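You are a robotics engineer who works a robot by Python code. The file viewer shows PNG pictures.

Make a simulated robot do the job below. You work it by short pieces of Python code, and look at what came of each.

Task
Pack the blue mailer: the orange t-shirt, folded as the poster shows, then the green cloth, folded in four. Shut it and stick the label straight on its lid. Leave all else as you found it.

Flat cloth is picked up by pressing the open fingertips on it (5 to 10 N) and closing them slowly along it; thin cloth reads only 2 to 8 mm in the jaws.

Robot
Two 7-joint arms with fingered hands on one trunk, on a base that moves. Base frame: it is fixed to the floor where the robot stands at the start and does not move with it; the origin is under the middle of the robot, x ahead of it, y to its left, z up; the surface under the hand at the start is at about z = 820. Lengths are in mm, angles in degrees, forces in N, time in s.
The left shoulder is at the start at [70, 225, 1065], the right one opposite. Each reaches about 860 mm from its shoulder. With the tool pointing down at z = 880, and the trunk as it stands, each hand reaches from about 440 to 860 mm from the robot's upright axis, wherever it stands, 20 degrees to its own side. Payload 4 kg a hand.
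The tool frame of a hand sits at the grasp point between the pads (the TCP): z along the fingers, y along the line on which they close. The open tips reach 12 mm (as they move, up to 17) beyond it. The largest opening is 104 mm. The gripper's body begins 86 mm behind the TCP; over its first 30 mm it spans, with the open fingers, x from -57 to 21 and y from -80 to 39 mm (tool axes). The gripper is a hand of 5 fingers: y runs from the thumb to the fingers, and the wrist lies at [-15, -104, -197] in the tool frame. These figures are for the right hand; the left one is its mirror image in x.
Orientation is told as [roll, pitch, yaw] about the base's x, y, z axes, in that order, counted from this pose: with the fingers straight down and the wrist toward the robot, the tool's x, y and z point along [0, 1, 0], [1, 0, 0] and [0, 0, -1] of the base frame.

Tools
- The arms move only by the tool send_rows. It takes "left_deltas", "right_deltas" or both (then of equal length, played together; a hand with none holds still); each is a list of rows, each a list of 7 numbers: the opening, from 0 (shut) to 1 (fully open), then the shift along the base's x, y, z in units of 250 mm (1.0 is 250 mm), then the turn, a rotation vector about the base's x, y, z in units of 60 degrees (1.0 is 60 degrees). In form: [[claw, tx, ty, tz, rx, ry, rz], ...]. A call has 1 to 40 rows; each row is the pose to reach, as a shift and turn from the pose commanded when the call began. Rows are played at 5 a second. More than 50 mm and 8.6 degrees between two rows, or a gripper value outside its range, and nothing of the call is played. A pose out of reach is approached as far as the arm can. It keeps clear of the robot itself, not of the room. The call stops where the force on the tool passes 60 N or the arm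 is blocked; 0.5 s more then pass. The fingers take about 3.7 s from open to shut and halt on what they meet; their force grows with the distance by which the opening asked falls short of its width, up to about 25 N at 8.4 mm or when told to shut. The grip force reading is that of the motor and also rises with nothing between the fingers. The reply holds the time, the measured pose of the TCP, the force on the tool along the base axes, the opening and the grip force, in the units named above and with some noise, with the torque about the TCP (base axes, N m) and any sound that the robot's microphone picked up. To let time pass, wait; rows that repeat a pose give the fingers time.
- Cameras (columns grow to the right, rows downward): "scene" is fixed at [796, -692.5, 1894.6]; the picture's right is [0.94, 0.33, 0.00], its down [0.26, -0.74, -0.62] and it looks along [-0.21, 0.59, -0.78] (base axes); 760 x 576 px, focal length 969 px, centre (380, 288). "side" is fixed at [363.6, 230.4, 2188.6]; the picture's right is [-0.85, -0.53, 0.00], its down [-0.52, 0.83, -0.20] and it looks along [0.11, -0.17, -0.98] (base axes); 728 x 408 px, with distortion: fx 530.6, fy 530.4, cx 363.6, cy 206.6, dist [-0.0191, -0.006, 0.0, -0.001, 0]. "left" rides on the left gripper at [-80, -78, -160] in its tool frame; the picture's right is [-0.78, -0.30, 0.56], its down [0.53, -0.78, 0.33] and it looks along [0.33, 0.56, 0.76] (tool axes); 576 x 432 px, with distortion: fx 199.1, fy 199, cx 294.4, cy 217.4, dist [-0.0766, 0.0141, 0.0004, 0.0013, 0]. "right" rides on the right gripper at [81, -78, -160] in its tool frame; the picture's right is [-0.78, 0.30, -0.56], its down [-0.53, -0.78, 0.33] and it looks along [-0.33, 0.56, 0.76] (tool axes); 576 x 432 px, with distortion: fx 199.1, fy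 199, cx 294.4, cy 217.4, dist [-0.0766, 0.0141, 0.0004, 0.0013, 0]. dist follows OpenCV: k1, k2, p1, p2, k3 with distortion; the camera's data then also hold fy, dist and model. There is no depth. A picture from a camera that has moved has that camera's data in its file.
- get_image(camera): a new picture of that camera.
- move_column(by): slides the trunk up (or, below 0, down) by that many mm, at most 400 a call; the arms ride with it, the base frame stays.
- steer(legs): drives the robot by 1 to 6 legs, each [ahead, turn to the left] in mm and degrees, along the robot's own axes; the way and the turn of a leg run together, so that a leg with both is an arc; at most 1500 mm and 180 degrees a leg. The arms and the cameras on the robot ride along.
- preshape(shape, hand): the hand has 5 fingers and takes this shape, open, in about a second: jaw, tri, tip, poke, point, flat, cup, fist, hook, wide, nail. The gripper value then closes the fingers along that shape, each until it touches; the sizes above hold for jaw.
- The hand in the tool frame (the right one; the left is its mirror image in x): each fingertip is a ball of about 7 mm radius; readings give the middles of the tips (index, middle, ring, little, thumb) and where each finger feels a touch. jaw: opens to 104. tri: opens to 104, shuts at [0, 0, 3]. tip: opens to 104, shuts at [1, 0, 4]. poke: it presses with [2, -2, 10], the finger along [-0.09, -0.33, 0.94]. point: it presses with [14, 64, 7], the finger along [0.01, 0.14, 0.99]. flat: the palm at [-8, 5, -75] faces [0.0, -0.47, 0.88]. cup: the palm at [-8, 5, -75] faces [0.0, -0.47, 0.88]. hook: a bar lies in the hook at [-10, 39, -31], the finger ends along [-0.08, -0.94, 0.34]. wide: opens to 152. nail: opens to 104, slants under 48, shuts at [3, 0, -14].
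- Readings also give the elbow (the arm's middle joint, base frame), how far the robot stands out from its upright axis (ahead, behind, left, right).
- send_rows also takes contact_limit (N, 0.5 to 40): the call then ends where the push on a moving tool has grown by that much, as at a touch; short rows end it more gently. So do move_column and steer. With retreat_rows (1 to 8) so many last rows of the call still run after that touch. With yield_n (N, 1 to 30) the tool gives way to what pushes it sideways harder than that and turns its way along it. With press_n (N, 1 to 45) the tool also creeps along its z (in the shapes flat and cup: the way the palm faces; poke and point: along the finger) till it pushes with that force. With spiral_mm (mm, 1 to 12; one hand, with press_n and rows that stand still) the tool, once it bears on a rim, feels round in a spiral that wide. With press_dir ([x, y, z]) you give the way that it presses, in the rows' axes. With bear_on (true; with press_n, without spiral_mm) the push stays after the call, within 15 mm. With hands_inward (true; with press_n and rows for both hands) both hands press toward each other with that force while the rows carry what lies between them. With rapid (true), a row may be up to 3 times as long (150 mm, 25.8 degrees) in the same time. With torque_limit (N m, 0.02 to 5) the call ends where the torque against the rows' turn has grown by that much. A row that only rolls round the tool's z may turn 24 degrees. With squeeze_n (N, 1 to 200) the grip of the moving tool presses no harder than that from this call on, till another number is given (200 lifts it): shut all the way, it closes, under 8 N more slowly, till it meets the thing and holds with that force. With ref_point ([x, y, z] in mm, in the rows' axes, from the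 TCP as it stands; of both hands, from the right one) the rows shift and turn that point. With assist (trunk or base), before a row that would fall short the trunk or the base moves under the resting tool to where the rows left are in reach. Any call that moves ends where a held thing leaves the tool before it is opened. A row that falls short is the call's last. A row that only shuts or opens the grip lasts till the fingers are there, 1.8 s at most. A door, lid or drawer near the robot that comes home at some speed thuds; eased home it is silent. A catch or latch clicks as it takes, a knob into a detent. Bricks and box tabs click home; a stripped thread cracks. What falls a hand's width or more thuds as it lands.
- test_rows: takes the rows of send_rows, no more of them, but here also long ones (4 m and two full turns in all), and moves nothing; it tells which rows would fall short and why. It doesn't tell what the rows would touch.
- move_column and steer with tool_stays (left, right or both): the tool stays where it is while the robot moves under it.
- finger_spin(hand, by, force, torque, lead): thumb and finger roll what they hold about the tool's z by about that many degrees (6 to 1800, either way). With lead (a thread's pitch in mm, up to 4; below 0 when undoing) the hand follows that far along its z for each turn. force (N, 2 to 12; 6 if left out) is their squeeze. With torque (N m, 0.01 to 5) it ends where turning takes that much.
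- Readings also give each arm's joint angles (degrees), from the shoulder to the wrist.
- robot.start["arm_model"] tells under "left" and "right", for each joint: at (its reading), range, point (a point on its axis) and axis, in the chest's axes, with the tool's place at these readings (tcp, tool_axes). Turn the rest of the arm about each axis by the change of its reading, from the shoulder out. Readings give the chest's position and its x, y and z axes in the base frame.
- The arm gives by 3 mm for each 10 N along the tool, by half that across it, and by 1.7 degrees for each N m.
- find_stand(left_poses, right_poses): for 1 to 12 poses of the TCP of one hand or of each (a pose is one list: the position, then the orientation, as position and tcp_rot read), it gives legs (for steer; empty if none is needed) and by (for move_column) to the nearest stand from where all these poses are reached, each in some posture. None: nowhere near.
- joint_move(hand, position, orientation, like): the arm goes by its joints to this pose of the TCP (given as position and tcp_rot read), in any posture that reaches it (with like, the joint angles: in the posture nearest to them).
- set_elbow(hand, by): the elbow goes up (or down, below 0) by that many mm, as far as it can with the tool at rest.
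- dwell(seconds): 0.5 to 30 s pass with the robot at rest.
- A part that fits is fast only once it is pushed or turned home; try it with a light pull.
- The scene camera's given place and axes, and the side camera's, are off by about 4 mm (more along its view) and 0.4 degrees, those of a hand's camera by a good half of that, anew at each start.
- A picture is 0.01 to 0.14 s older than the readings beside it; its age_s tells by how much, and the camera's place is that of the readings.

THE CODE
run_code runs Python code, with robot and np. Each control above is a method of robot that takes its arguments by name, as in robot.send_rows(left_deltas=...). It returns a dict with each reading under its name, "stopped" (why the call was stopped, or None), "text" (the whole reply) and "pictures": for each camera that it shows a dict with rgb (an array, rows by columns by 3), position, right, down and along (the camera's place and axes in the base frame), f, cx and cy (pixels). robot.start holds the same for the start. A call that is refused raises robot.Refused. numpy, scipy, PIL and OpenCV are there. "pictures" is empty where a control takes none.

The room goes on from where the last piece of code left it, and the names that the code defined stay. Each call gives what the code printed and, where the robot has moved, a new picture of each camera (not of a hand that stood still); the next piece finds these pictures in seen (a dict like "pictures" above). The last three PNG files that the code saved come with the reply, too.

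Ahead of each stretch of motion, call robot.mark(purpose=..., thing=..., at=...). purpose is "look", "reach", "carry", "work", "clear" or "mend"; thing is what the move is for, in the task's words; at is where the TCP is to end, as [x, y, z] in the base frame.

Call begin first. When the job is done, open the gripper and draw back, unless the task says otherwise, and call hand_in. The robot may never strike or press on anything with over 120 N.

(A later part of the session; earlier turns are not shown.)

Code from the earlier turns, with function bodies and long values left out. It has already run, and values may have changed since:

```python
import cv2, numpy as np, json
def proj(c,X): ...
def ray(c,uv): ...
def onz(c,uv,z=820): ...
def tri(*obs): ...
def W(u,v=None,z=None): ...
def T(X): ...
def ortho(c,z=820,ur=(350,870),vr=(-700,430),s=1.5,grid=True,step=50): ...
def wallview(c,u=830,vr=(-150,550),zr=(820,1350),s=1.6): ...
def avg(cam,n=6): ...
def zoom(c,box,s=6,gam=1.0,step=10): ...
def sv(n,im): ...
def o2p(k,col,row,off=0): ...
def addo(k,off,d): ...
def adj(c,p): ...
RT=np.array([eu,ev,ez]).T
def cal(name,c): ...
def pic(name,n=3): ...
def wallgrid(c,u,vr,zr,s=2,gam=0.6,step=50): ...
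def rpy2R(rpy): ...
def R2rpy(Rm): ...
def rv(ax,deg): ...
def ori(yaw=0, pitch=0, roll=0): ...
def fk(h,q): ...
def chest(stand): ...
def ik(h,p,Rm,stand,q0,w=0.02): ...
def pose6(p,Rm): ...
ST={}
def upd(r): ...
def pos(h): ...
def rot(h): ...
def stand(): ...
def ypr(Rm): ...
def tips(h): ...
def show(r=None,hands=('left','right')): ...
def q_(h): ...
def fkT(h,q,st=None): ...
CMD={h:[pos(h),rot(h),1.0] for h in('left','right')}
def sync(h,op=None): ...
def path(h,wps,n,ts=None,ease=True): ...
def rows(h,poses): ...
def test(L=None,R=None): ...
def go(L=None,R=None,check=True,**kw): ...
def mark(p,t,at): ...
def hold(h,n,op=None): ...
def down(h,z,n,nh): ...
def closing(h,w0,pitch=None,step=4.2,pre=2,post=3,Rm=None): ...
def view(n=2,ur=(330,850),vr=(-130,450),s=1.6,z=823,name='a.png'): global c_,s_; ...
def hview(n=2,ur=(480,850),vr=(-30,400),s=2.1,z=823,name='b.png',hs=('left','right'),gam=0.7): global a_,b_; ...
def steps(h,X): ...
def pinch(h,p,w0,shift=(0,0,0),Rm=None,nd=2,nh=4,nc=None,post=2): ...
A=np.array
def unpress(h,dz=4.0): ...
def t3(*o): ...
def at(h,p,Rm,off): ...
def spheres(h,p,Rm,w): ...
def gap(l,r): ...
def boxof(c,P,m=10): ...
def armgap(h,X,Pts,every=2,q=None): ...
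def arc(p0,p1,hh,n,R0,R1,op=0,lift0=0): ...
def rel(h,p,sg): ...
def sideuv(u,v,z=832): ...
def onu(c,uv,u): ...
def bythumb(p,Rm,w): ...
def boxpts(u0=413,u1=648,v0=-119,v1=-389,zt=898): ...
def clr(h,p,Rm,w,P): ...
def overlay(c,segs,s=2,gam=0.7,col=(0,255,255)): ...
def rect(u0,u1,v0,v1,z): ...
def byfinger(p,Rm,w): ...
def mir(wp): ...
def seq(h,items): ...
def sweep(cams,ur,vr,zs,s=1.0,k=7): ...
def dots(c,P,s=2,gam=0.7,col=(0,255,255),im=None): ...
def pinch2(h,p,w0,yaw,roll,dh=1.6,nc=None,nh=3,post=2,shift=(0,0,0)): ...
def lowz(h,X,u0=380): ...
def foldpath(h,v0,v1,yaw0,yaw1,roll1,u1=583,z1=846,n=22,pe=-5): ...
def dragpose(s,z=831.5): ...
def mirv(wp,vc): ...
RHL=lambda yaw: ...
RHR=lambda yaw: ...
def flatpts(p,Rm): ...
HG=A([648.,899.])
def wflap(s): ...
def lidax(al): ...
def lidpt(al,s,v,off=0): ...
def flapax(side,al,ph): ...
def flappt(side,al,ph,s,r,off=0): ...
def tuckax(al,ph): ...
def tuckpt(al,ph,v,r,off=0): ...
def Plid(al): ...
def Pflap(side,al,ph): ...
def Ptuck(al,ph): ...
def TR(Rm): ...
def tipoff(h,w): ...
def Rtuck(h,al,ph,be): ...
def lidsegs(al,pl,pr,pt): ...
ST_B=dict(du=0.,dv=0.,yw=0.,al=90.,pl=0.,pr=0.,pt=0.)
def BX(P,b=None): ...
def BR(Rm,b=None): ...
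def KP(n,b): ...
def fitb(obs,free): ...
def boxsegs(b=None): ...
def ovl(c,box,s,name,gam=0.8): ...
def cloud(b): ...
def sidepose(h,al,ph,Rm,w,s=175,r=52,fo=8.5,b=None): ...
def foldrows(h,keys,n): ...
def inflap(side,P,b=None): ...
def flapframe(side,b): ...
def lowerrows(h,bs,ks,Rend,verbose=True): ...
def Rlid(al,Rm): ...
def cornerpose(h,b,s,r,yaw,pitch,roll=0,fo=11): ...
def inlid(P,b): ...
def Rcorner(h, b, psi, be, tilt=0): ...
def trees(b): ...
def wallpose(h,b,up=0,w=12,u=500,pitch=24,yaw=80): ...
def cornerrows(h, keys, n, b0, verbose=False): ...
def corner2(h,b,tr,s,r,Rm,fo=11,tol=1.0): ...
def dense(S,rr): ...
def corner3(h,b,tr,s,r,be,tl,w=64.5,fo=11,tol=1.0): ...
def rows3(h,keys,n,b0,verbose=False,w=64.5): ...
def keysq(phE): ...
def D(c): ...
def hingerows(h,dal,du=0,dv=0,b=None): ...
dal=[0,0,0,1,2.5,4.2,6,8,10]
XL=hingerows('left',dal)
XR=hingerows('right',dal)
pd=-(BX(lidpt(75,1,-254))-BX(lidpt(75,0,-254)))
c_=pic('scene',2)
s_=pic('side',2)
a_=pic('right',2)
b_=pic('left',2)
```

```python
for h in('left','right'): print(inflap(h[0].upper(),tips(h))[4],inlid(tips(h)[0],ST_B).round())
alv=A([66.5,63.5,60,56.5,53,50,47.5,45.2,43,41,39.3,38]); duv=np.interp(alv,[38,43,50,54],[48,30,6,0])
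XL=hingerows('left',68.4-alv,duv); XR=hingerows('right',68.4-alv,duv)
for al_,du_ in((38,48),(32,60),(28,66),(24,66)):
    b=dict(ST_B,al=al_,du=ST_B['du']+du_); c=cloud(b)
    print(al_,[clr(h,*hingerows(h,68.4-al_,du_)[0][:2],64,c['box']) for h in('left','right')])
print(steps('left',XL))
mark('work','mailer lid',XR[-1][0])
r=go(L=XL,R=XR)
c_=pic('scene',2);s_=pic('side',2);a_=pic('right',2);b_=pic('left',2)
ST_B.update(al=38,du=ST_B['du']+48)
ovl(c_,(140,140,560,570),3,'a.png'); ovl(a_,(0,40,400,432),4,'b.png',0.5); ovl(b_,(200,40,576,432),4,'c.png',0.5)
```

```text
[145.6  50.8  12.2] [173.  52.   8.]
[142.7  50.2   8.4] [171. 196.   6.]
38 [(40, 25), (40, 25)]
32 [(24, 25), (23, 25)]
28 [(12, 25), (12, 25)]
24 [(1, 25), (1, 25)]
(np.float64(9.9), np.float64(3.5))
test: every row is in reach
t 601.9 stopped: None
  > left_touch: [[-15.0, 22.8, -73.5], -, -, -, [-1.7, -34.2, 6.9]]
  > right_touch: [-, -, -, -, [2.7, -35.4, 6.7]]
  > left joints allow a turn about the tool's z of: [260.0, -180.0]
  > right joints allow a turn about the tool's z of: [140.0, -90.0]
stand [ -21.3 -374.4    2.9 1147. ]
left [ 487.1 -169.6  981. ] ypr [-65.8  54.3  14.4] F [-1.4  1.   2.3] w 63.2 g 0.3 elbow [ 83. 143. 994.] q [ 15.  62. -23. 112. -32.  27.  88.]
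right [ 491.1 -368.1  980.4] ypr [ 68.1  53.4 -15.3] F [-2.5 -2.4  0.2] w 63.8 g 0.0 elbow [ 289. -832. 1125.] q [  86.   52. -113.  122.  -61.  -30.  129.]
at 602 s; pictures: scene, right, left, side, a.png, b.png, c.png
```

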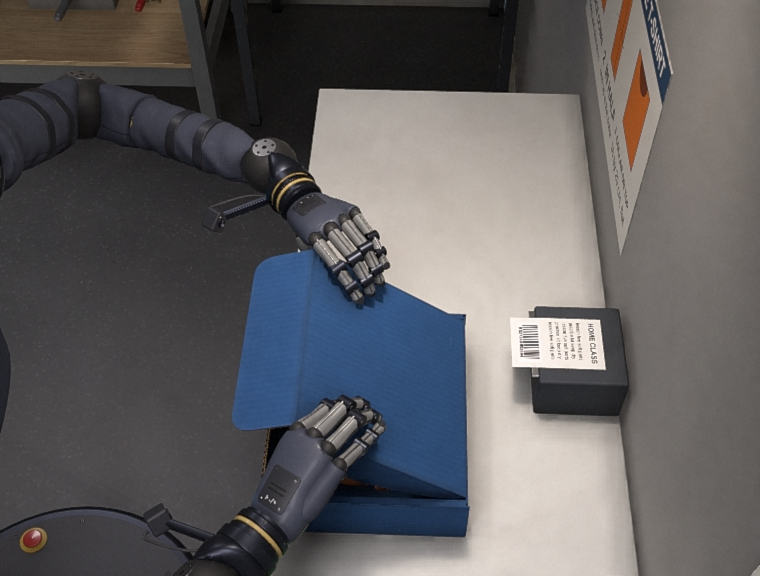

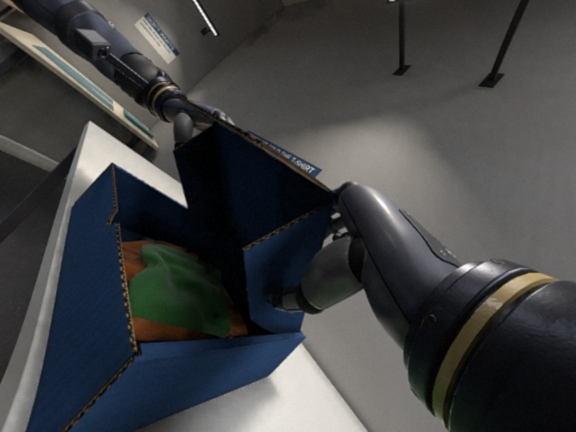

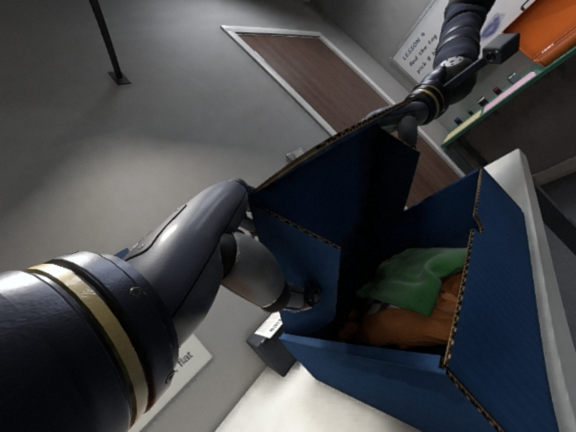

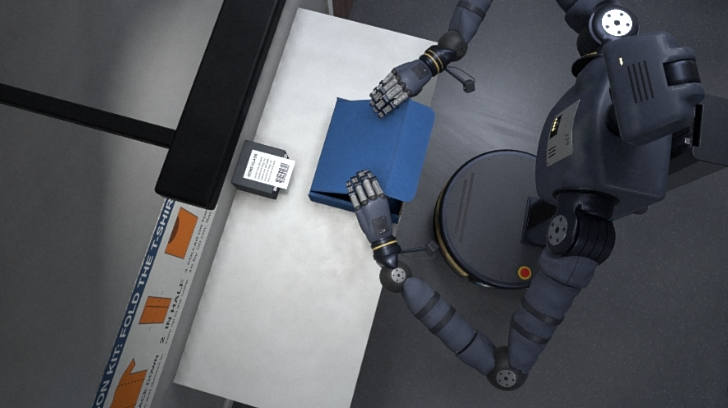

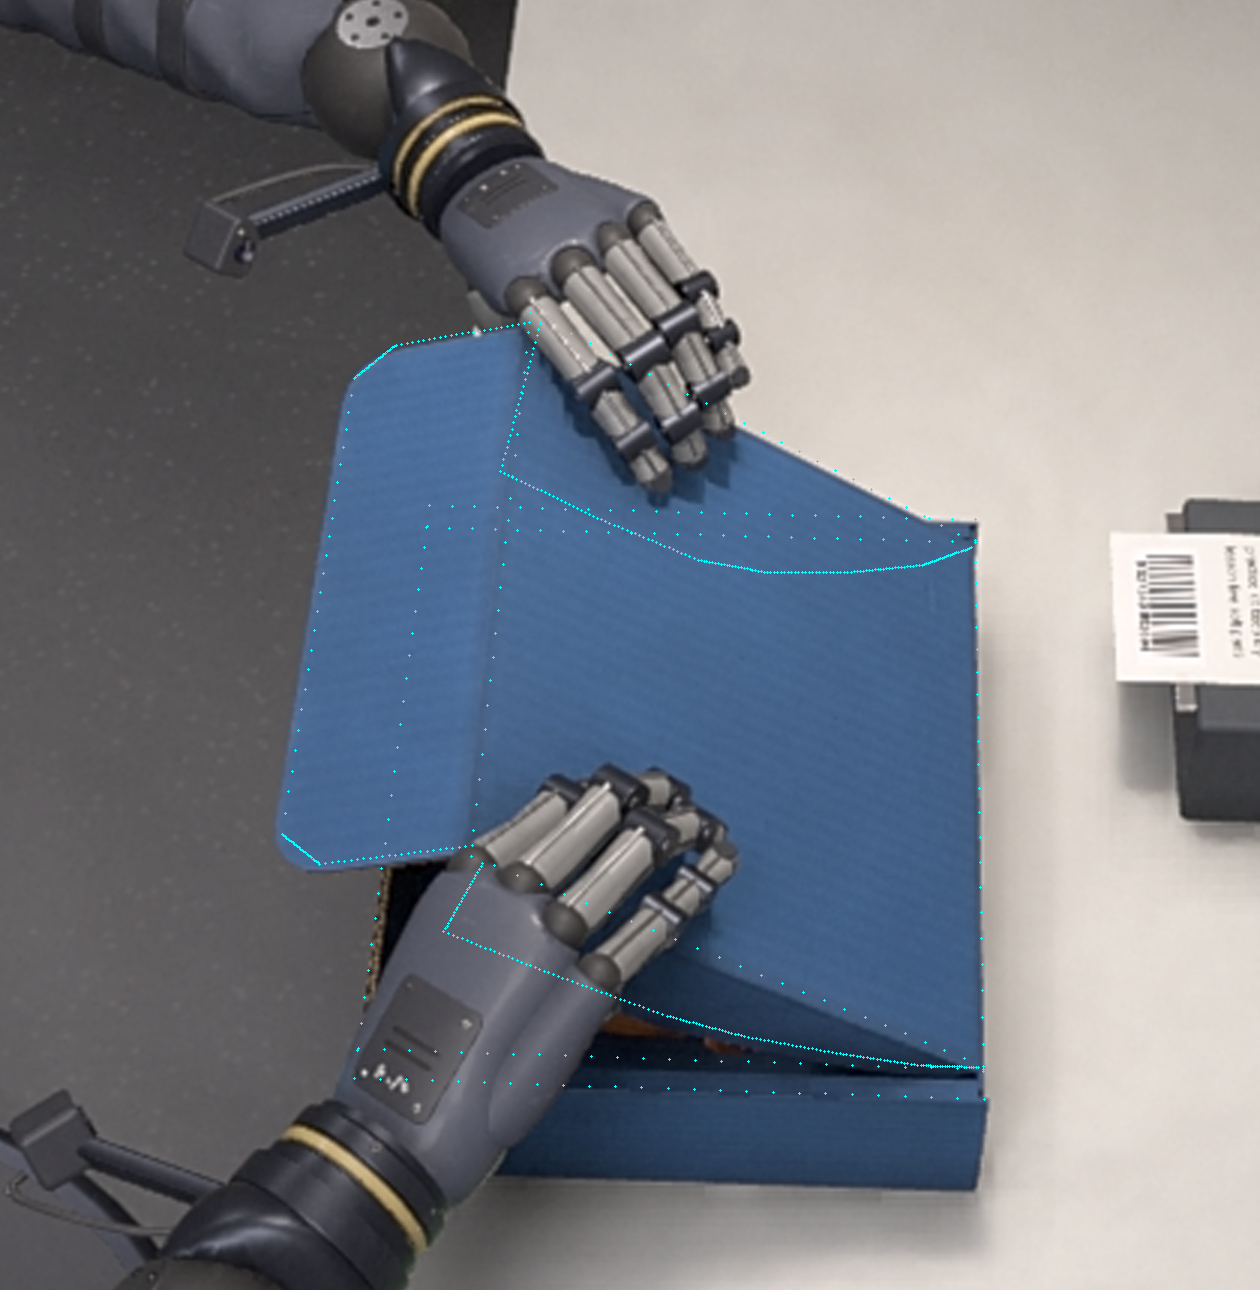

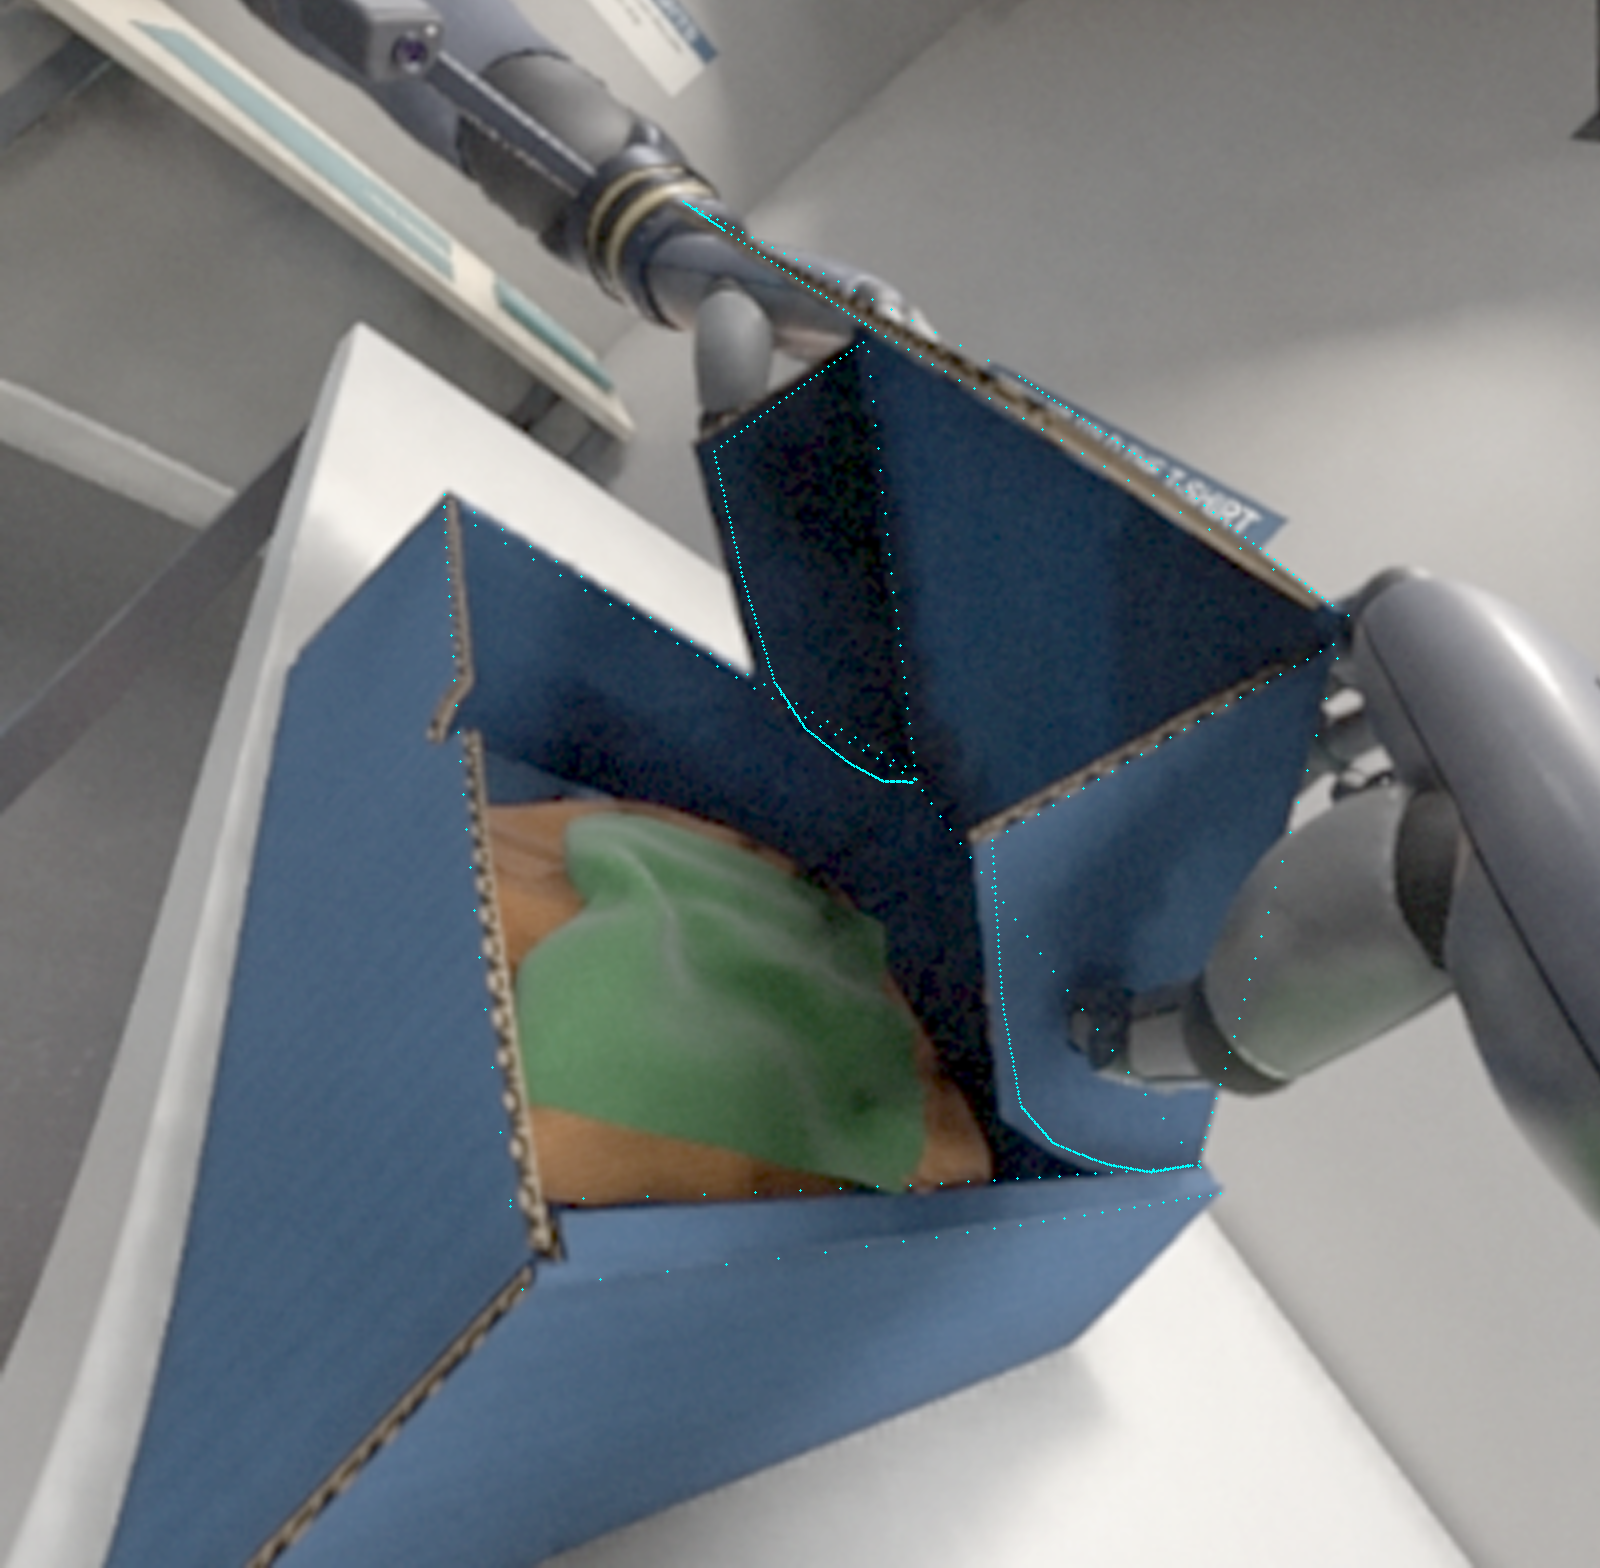

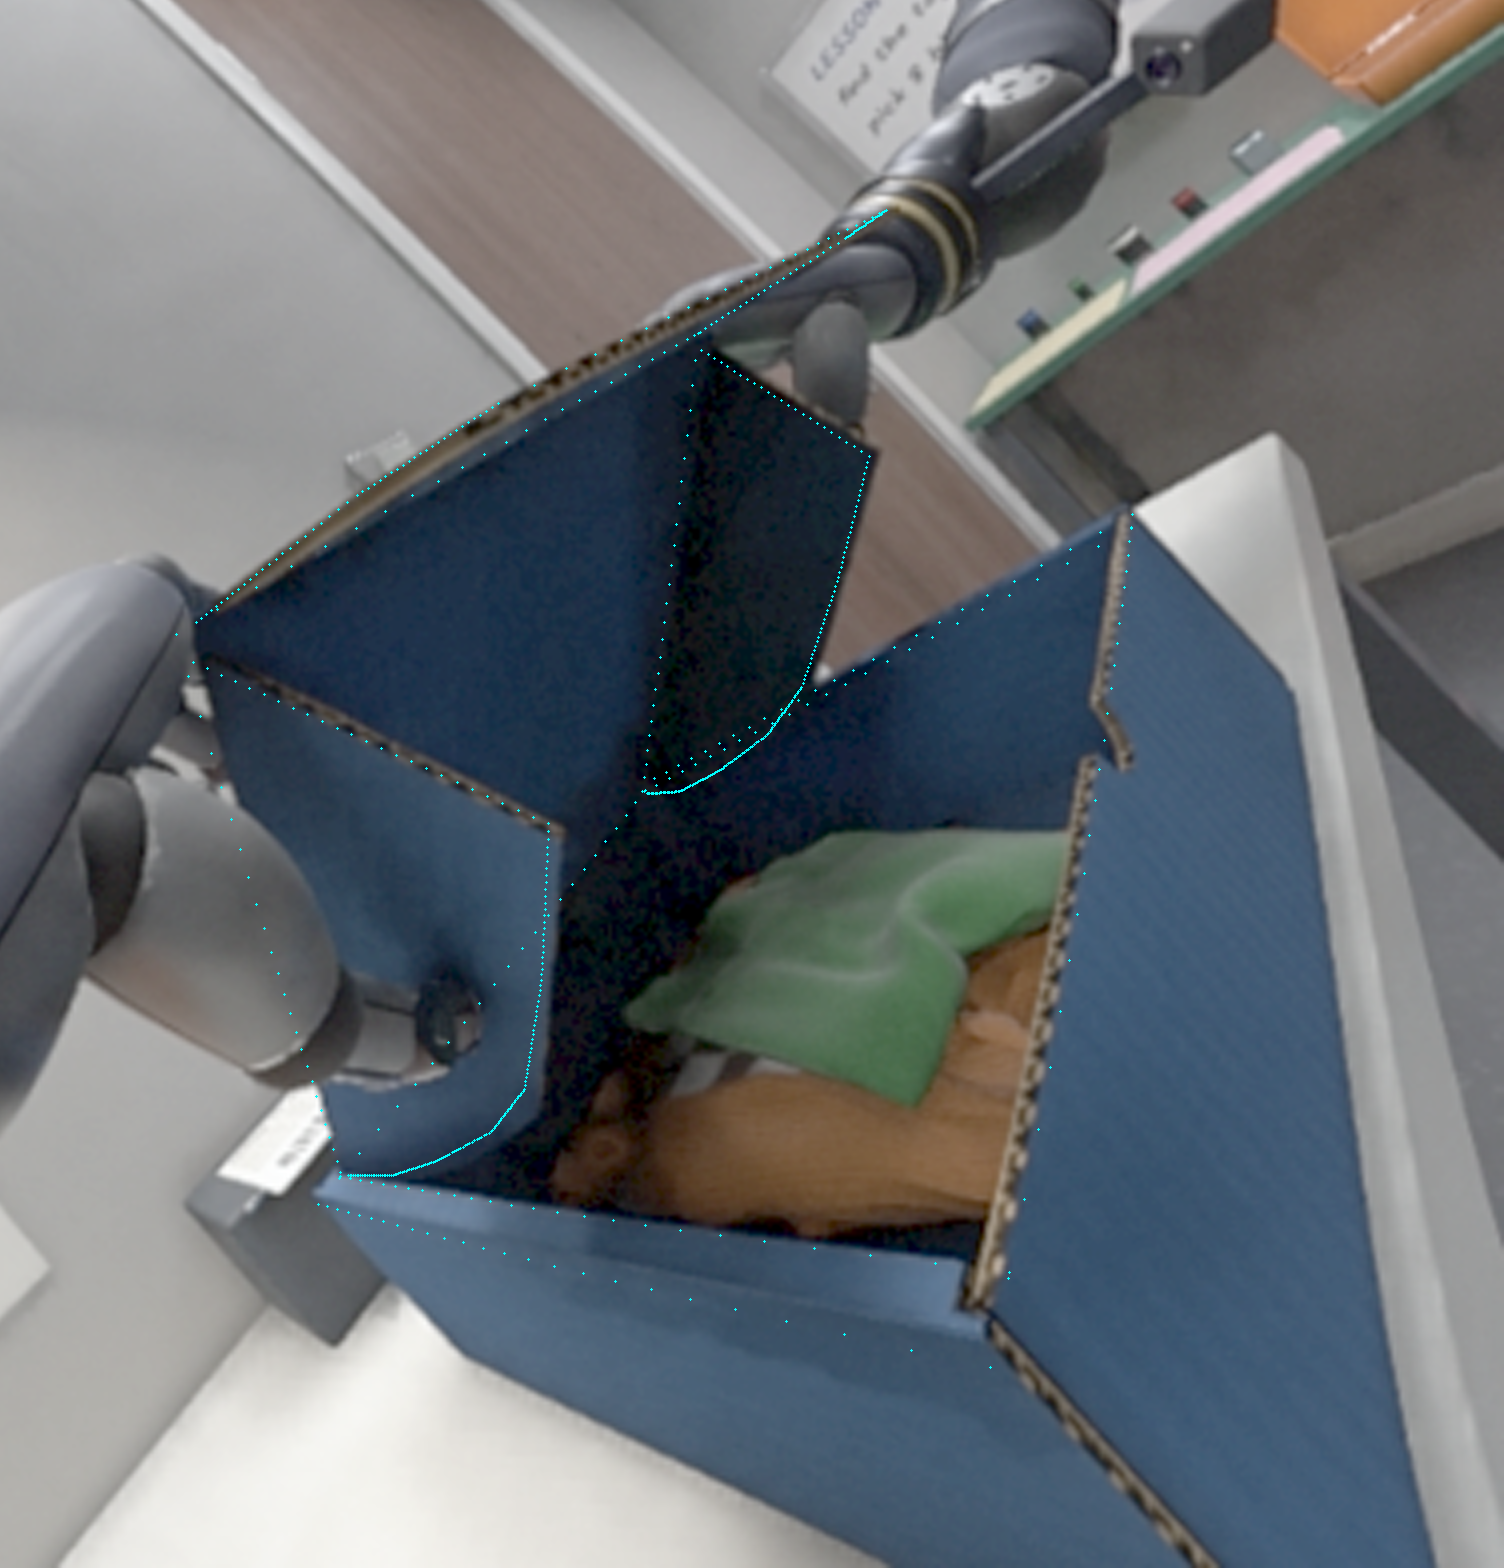

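```python
ST_B.update(du=ST_B['du']+1)
alv=A([36.5,34,31.5,29.3,27.5,26.3,25.4,25]); duv=np.interp(alv,[29,38],[10,0]); ov=A([0,0,0,1,4,9,13,15.])
XL=hingerows('left',38-alv,duv,ov); XR=hingerows('right',38-alv,duv,-ov*0.8)
b=dict(ST_B,al=25,du=ST_B['du']+10); c=cloud(b)
print([clr('left',x[0],x[1],64,c['box']) for x in XL[-4:]],[clr('right',x[0],x[1],64,c['box']) for x in XR[-4:]])
mark('work','mailer lid',XR[-1][0])
r=go(L=XL,R=XR)
c_=pic('scene',2);s_=pic('side',2);a_=pic('right',2);b_=pic('left',2)
ST_B.update(b); ST_B.update(pl=91,pr=91)
ovl(c_,(140,140,560,570),3,'a.png'); ovl(a_,(0,40,400,432),4,'b.png',0.5); ovl(b_,(200,40,576,432),4,'c.png',0.5)
print(tips('left'),tips('right'))
```

```text
[(10, 25), (8, 25), (7, 25), (7, 25)] [(11, 25), (10, 25), (10, 24), (8, 24)]
test: every row is in reach
t 604.1 stopped: None
  > left_touch: [[-9.7, 33.9, 4.8], -, -, -, [-4.2, -36.0, 8.2]]
  > right_touch: [-, -, -, -, [5.5, -35.0, 8.0]]
  > left joints allow a turn about the tool's z of: [220.0, -200.0]
  > right joints allow a turn about the tool's z of: [170.0, -100.0]
stand [ -21.  -374.3    2.9 1146.3]
left [ 482.7 -155.6  946.4] ypr [-84.9  57.7  37.4] F [-0.7 -0.9  1.9] w 62.8 g 1.2 elbow [ 57. 106. 933.] q [  3.  50. -12. 106. -30.  38.  66.]
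right [ 486.3 -380.1  947.2] ypr [ 86.5  56.4 -37.6] F [-3.3  0.9  0.5] w 63.8 g 0.0 elbow [ 284. -833. 1094.] q [  78.   52. -115.  118.  -83.  -39.  132.]
[[ 482.8 -181.4  975.8]
 [ 495.1 -171.5  978.6]
 [ 505.4 -157.6  983.2]
 [ 508.  -142.3  994.6]
 [ 482.9 -136.7  911.8]] [[ 485.2 -352.5  976. ]
 [ 498.9 -362.7  981.5]
 [ 509.  -373.4  988.8]
 [ 512.9 -388.4 1001.5]
 [ 486.3 -398.4  912.9]]
at 604 s; pictures: scene, right, left, side, a.png, b.png, c.png
```

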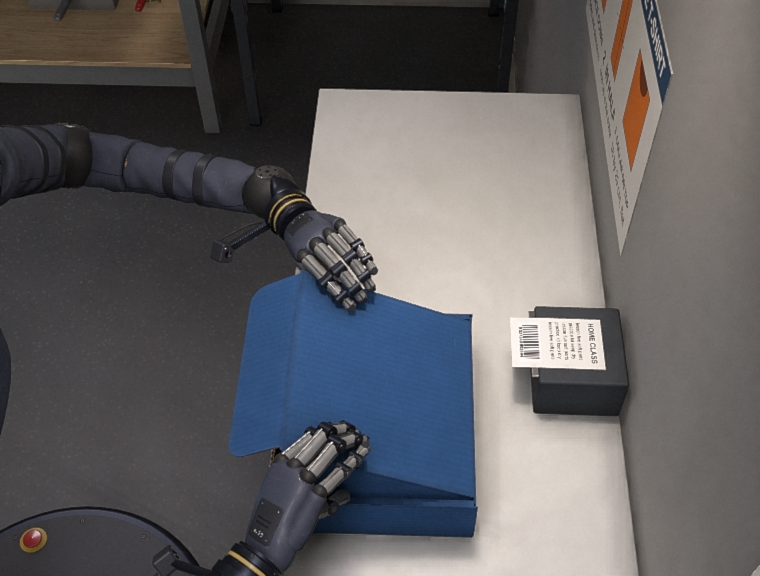

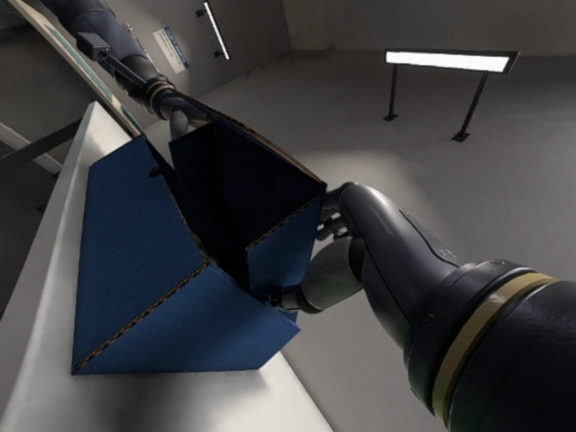

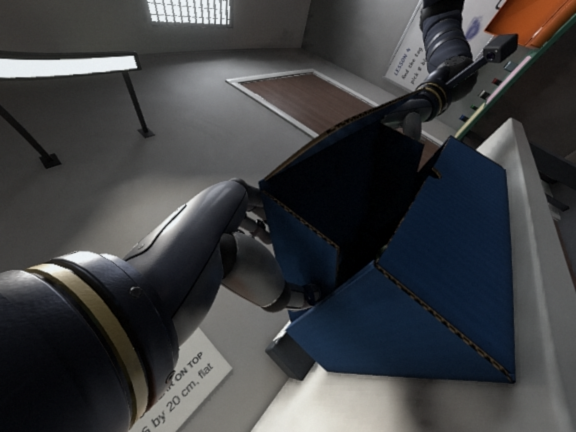

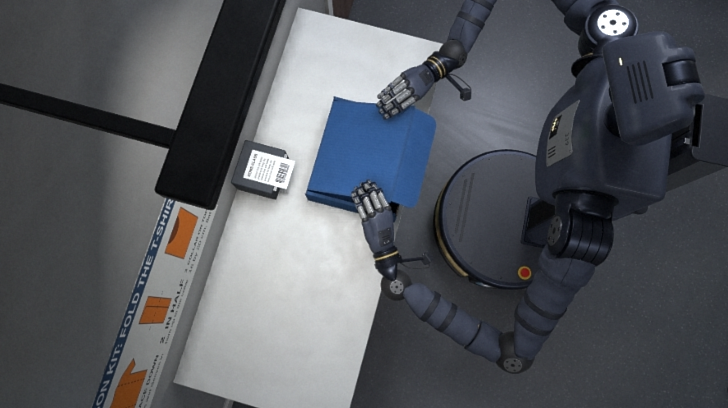

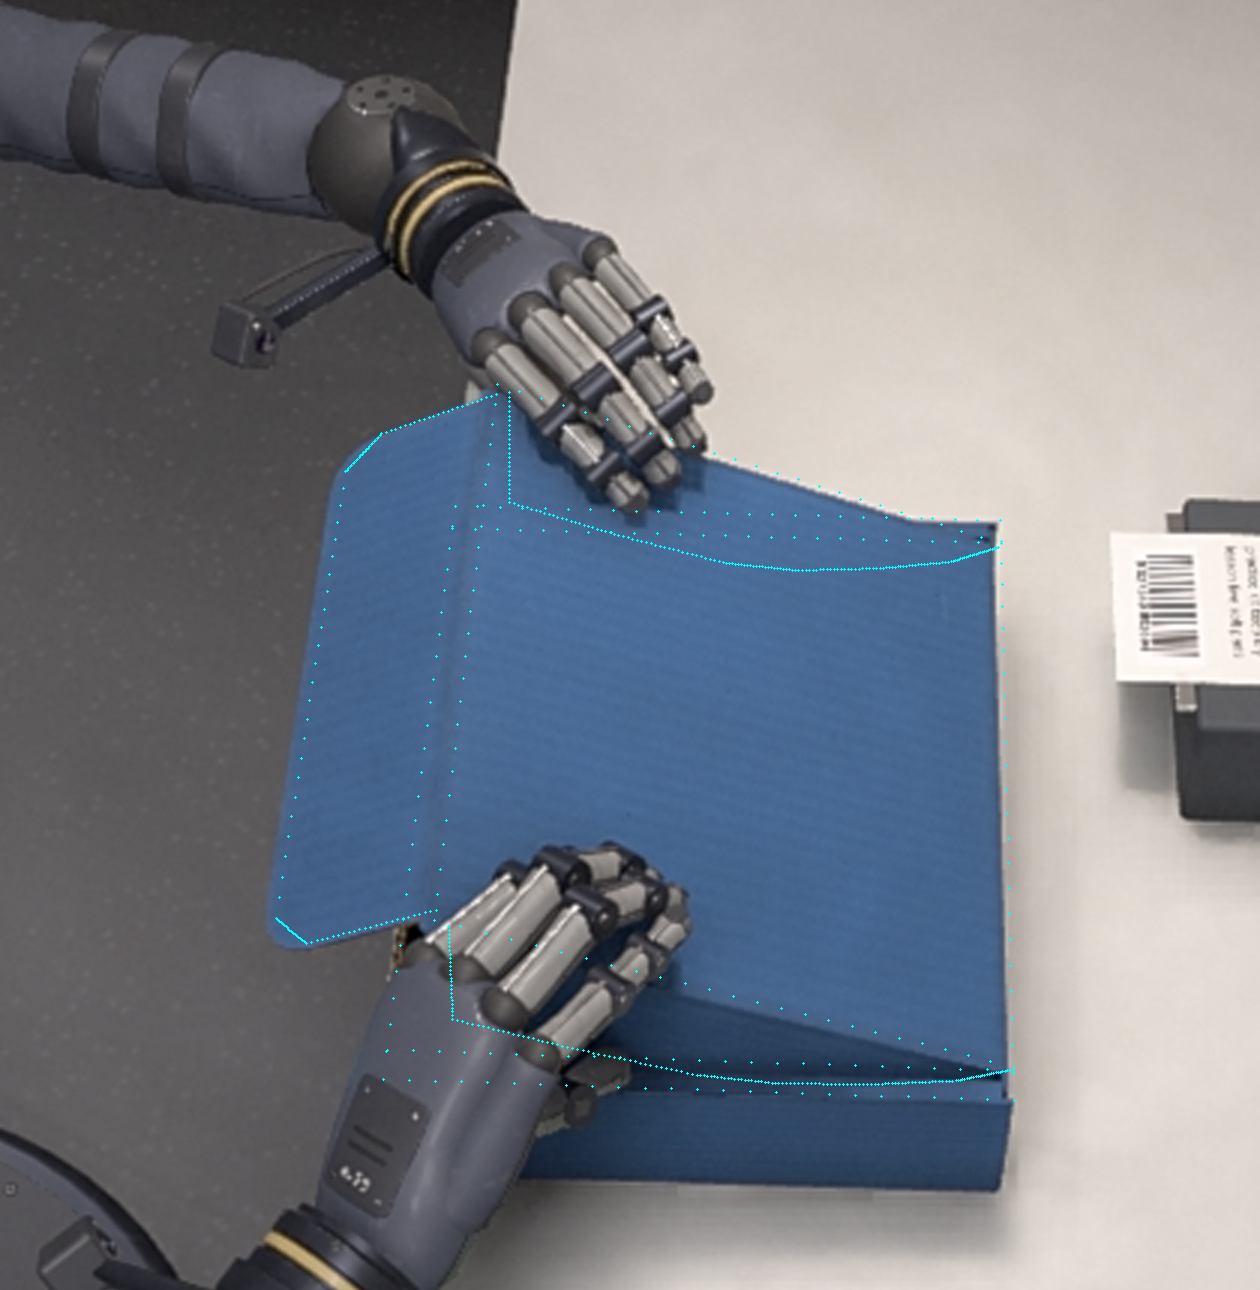

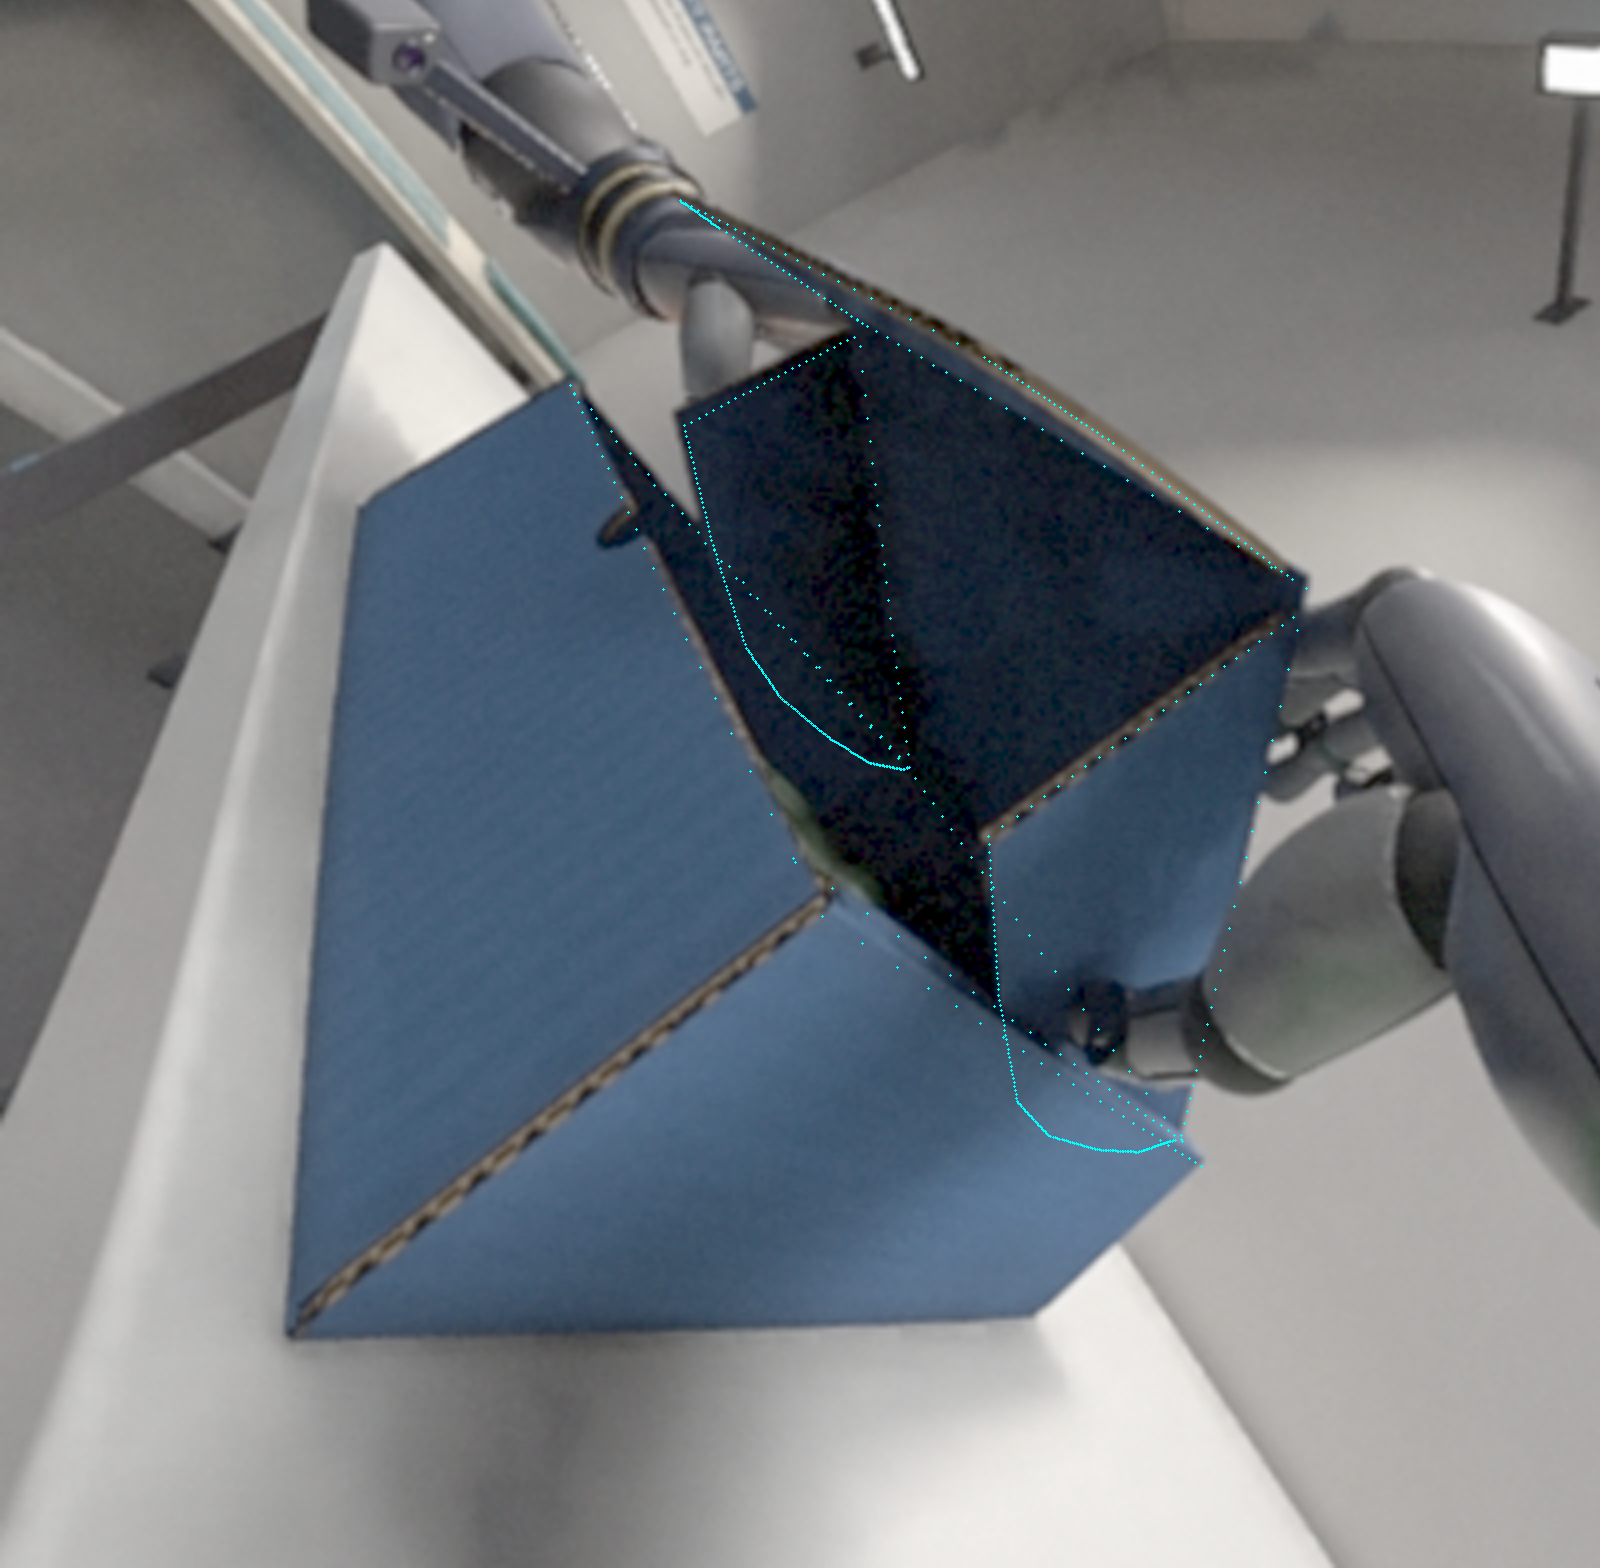

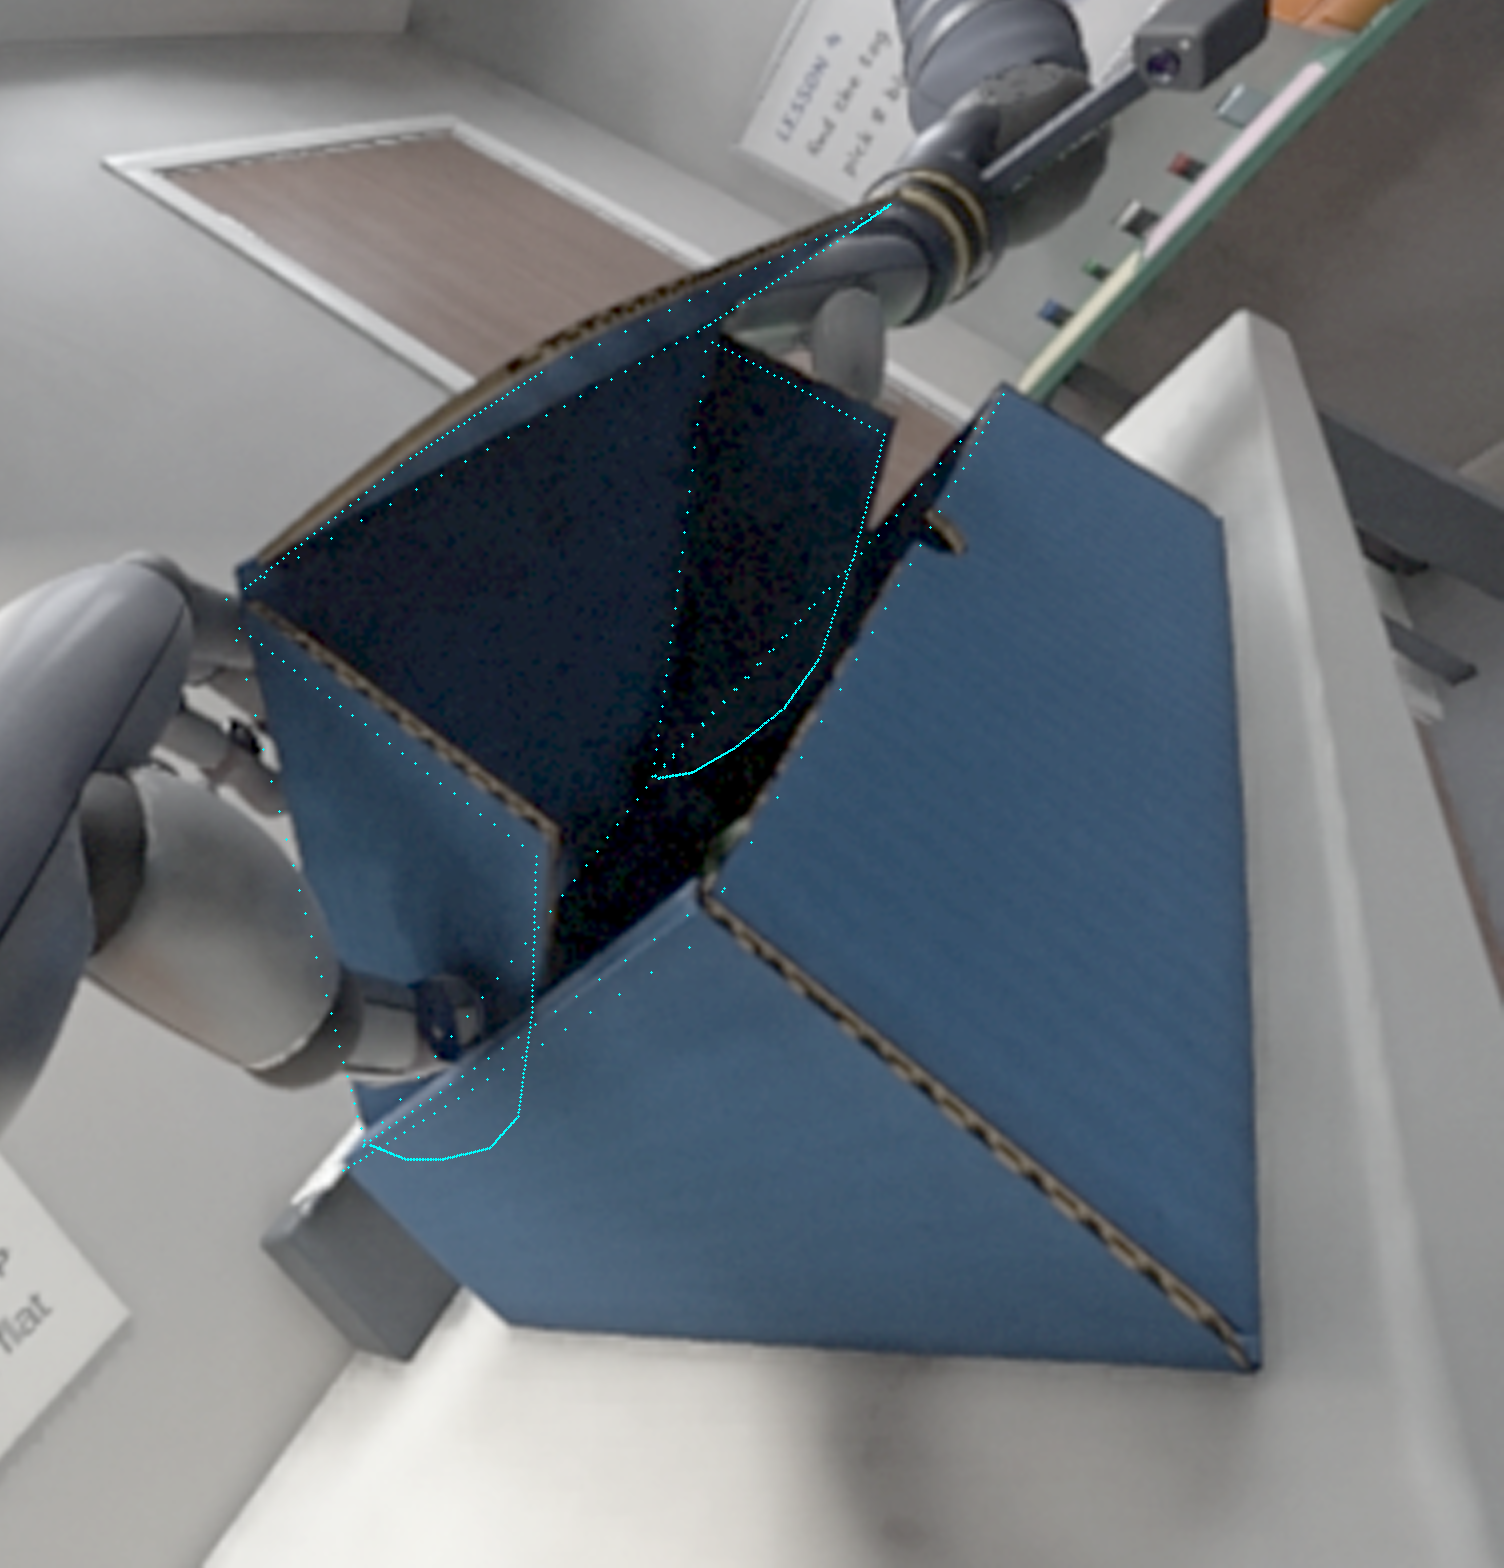

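```python
mark('work','blue mailer',CMD['left'][0]+[0,0,-7])
r=go(L=hold('left',5),press_n=9,press_dir=[0,0,-1],bear_on=True)
print(tips('left'))
c_=pic('scene',2);s_=pic('side',2);a_=pic('right',2);b_=pic('left',2)
sv('a.png',zoom(c_,(200,240,500,560),4,0.6,10)); sv('b.png',zoom(s_,(290,80,450,230),8,0.7,10)); sv('c.png',zoom(b_,(220,100,540,400),4,0.5,20))
```

```text
test: every row is in reach
t 605.2 stopped: None
  > left_mean force: [-0.26, -1.0, 4.05]
  > left_still pressing with: 9
  > left_touch: [[-8.8, 36.8, 5.5], -, -, -, [-3.7, -41.6, 7.2]]
  > right_mean force: [-3.62, 0.45, 0.0]
  > left joints allow a turn about the tool's z of: [220.0, -200.0]
stand [ -21.7 -374.2    2.9 1146.4]
left [ 482.1 -155.1  942.6] ypr [-85.   57.8  37.6] F [-0.9 -0.2  5.9] w 61.4 g 1.0 elbow [ 56. 104. 931.] q [  3.  50. -12. 106. -30.  39.  66.]
[[ 481.8 -182.6  972.6]
 [ 494.5 -170.9  974.9]
 [ 504.7 -157.   979.4]
 [ 507.3 -141.7  990.8]
 [ 483.  -136.3  910. ]]
at 605 s; pictures: scene, left, side, a.png, b.png, c.png
```

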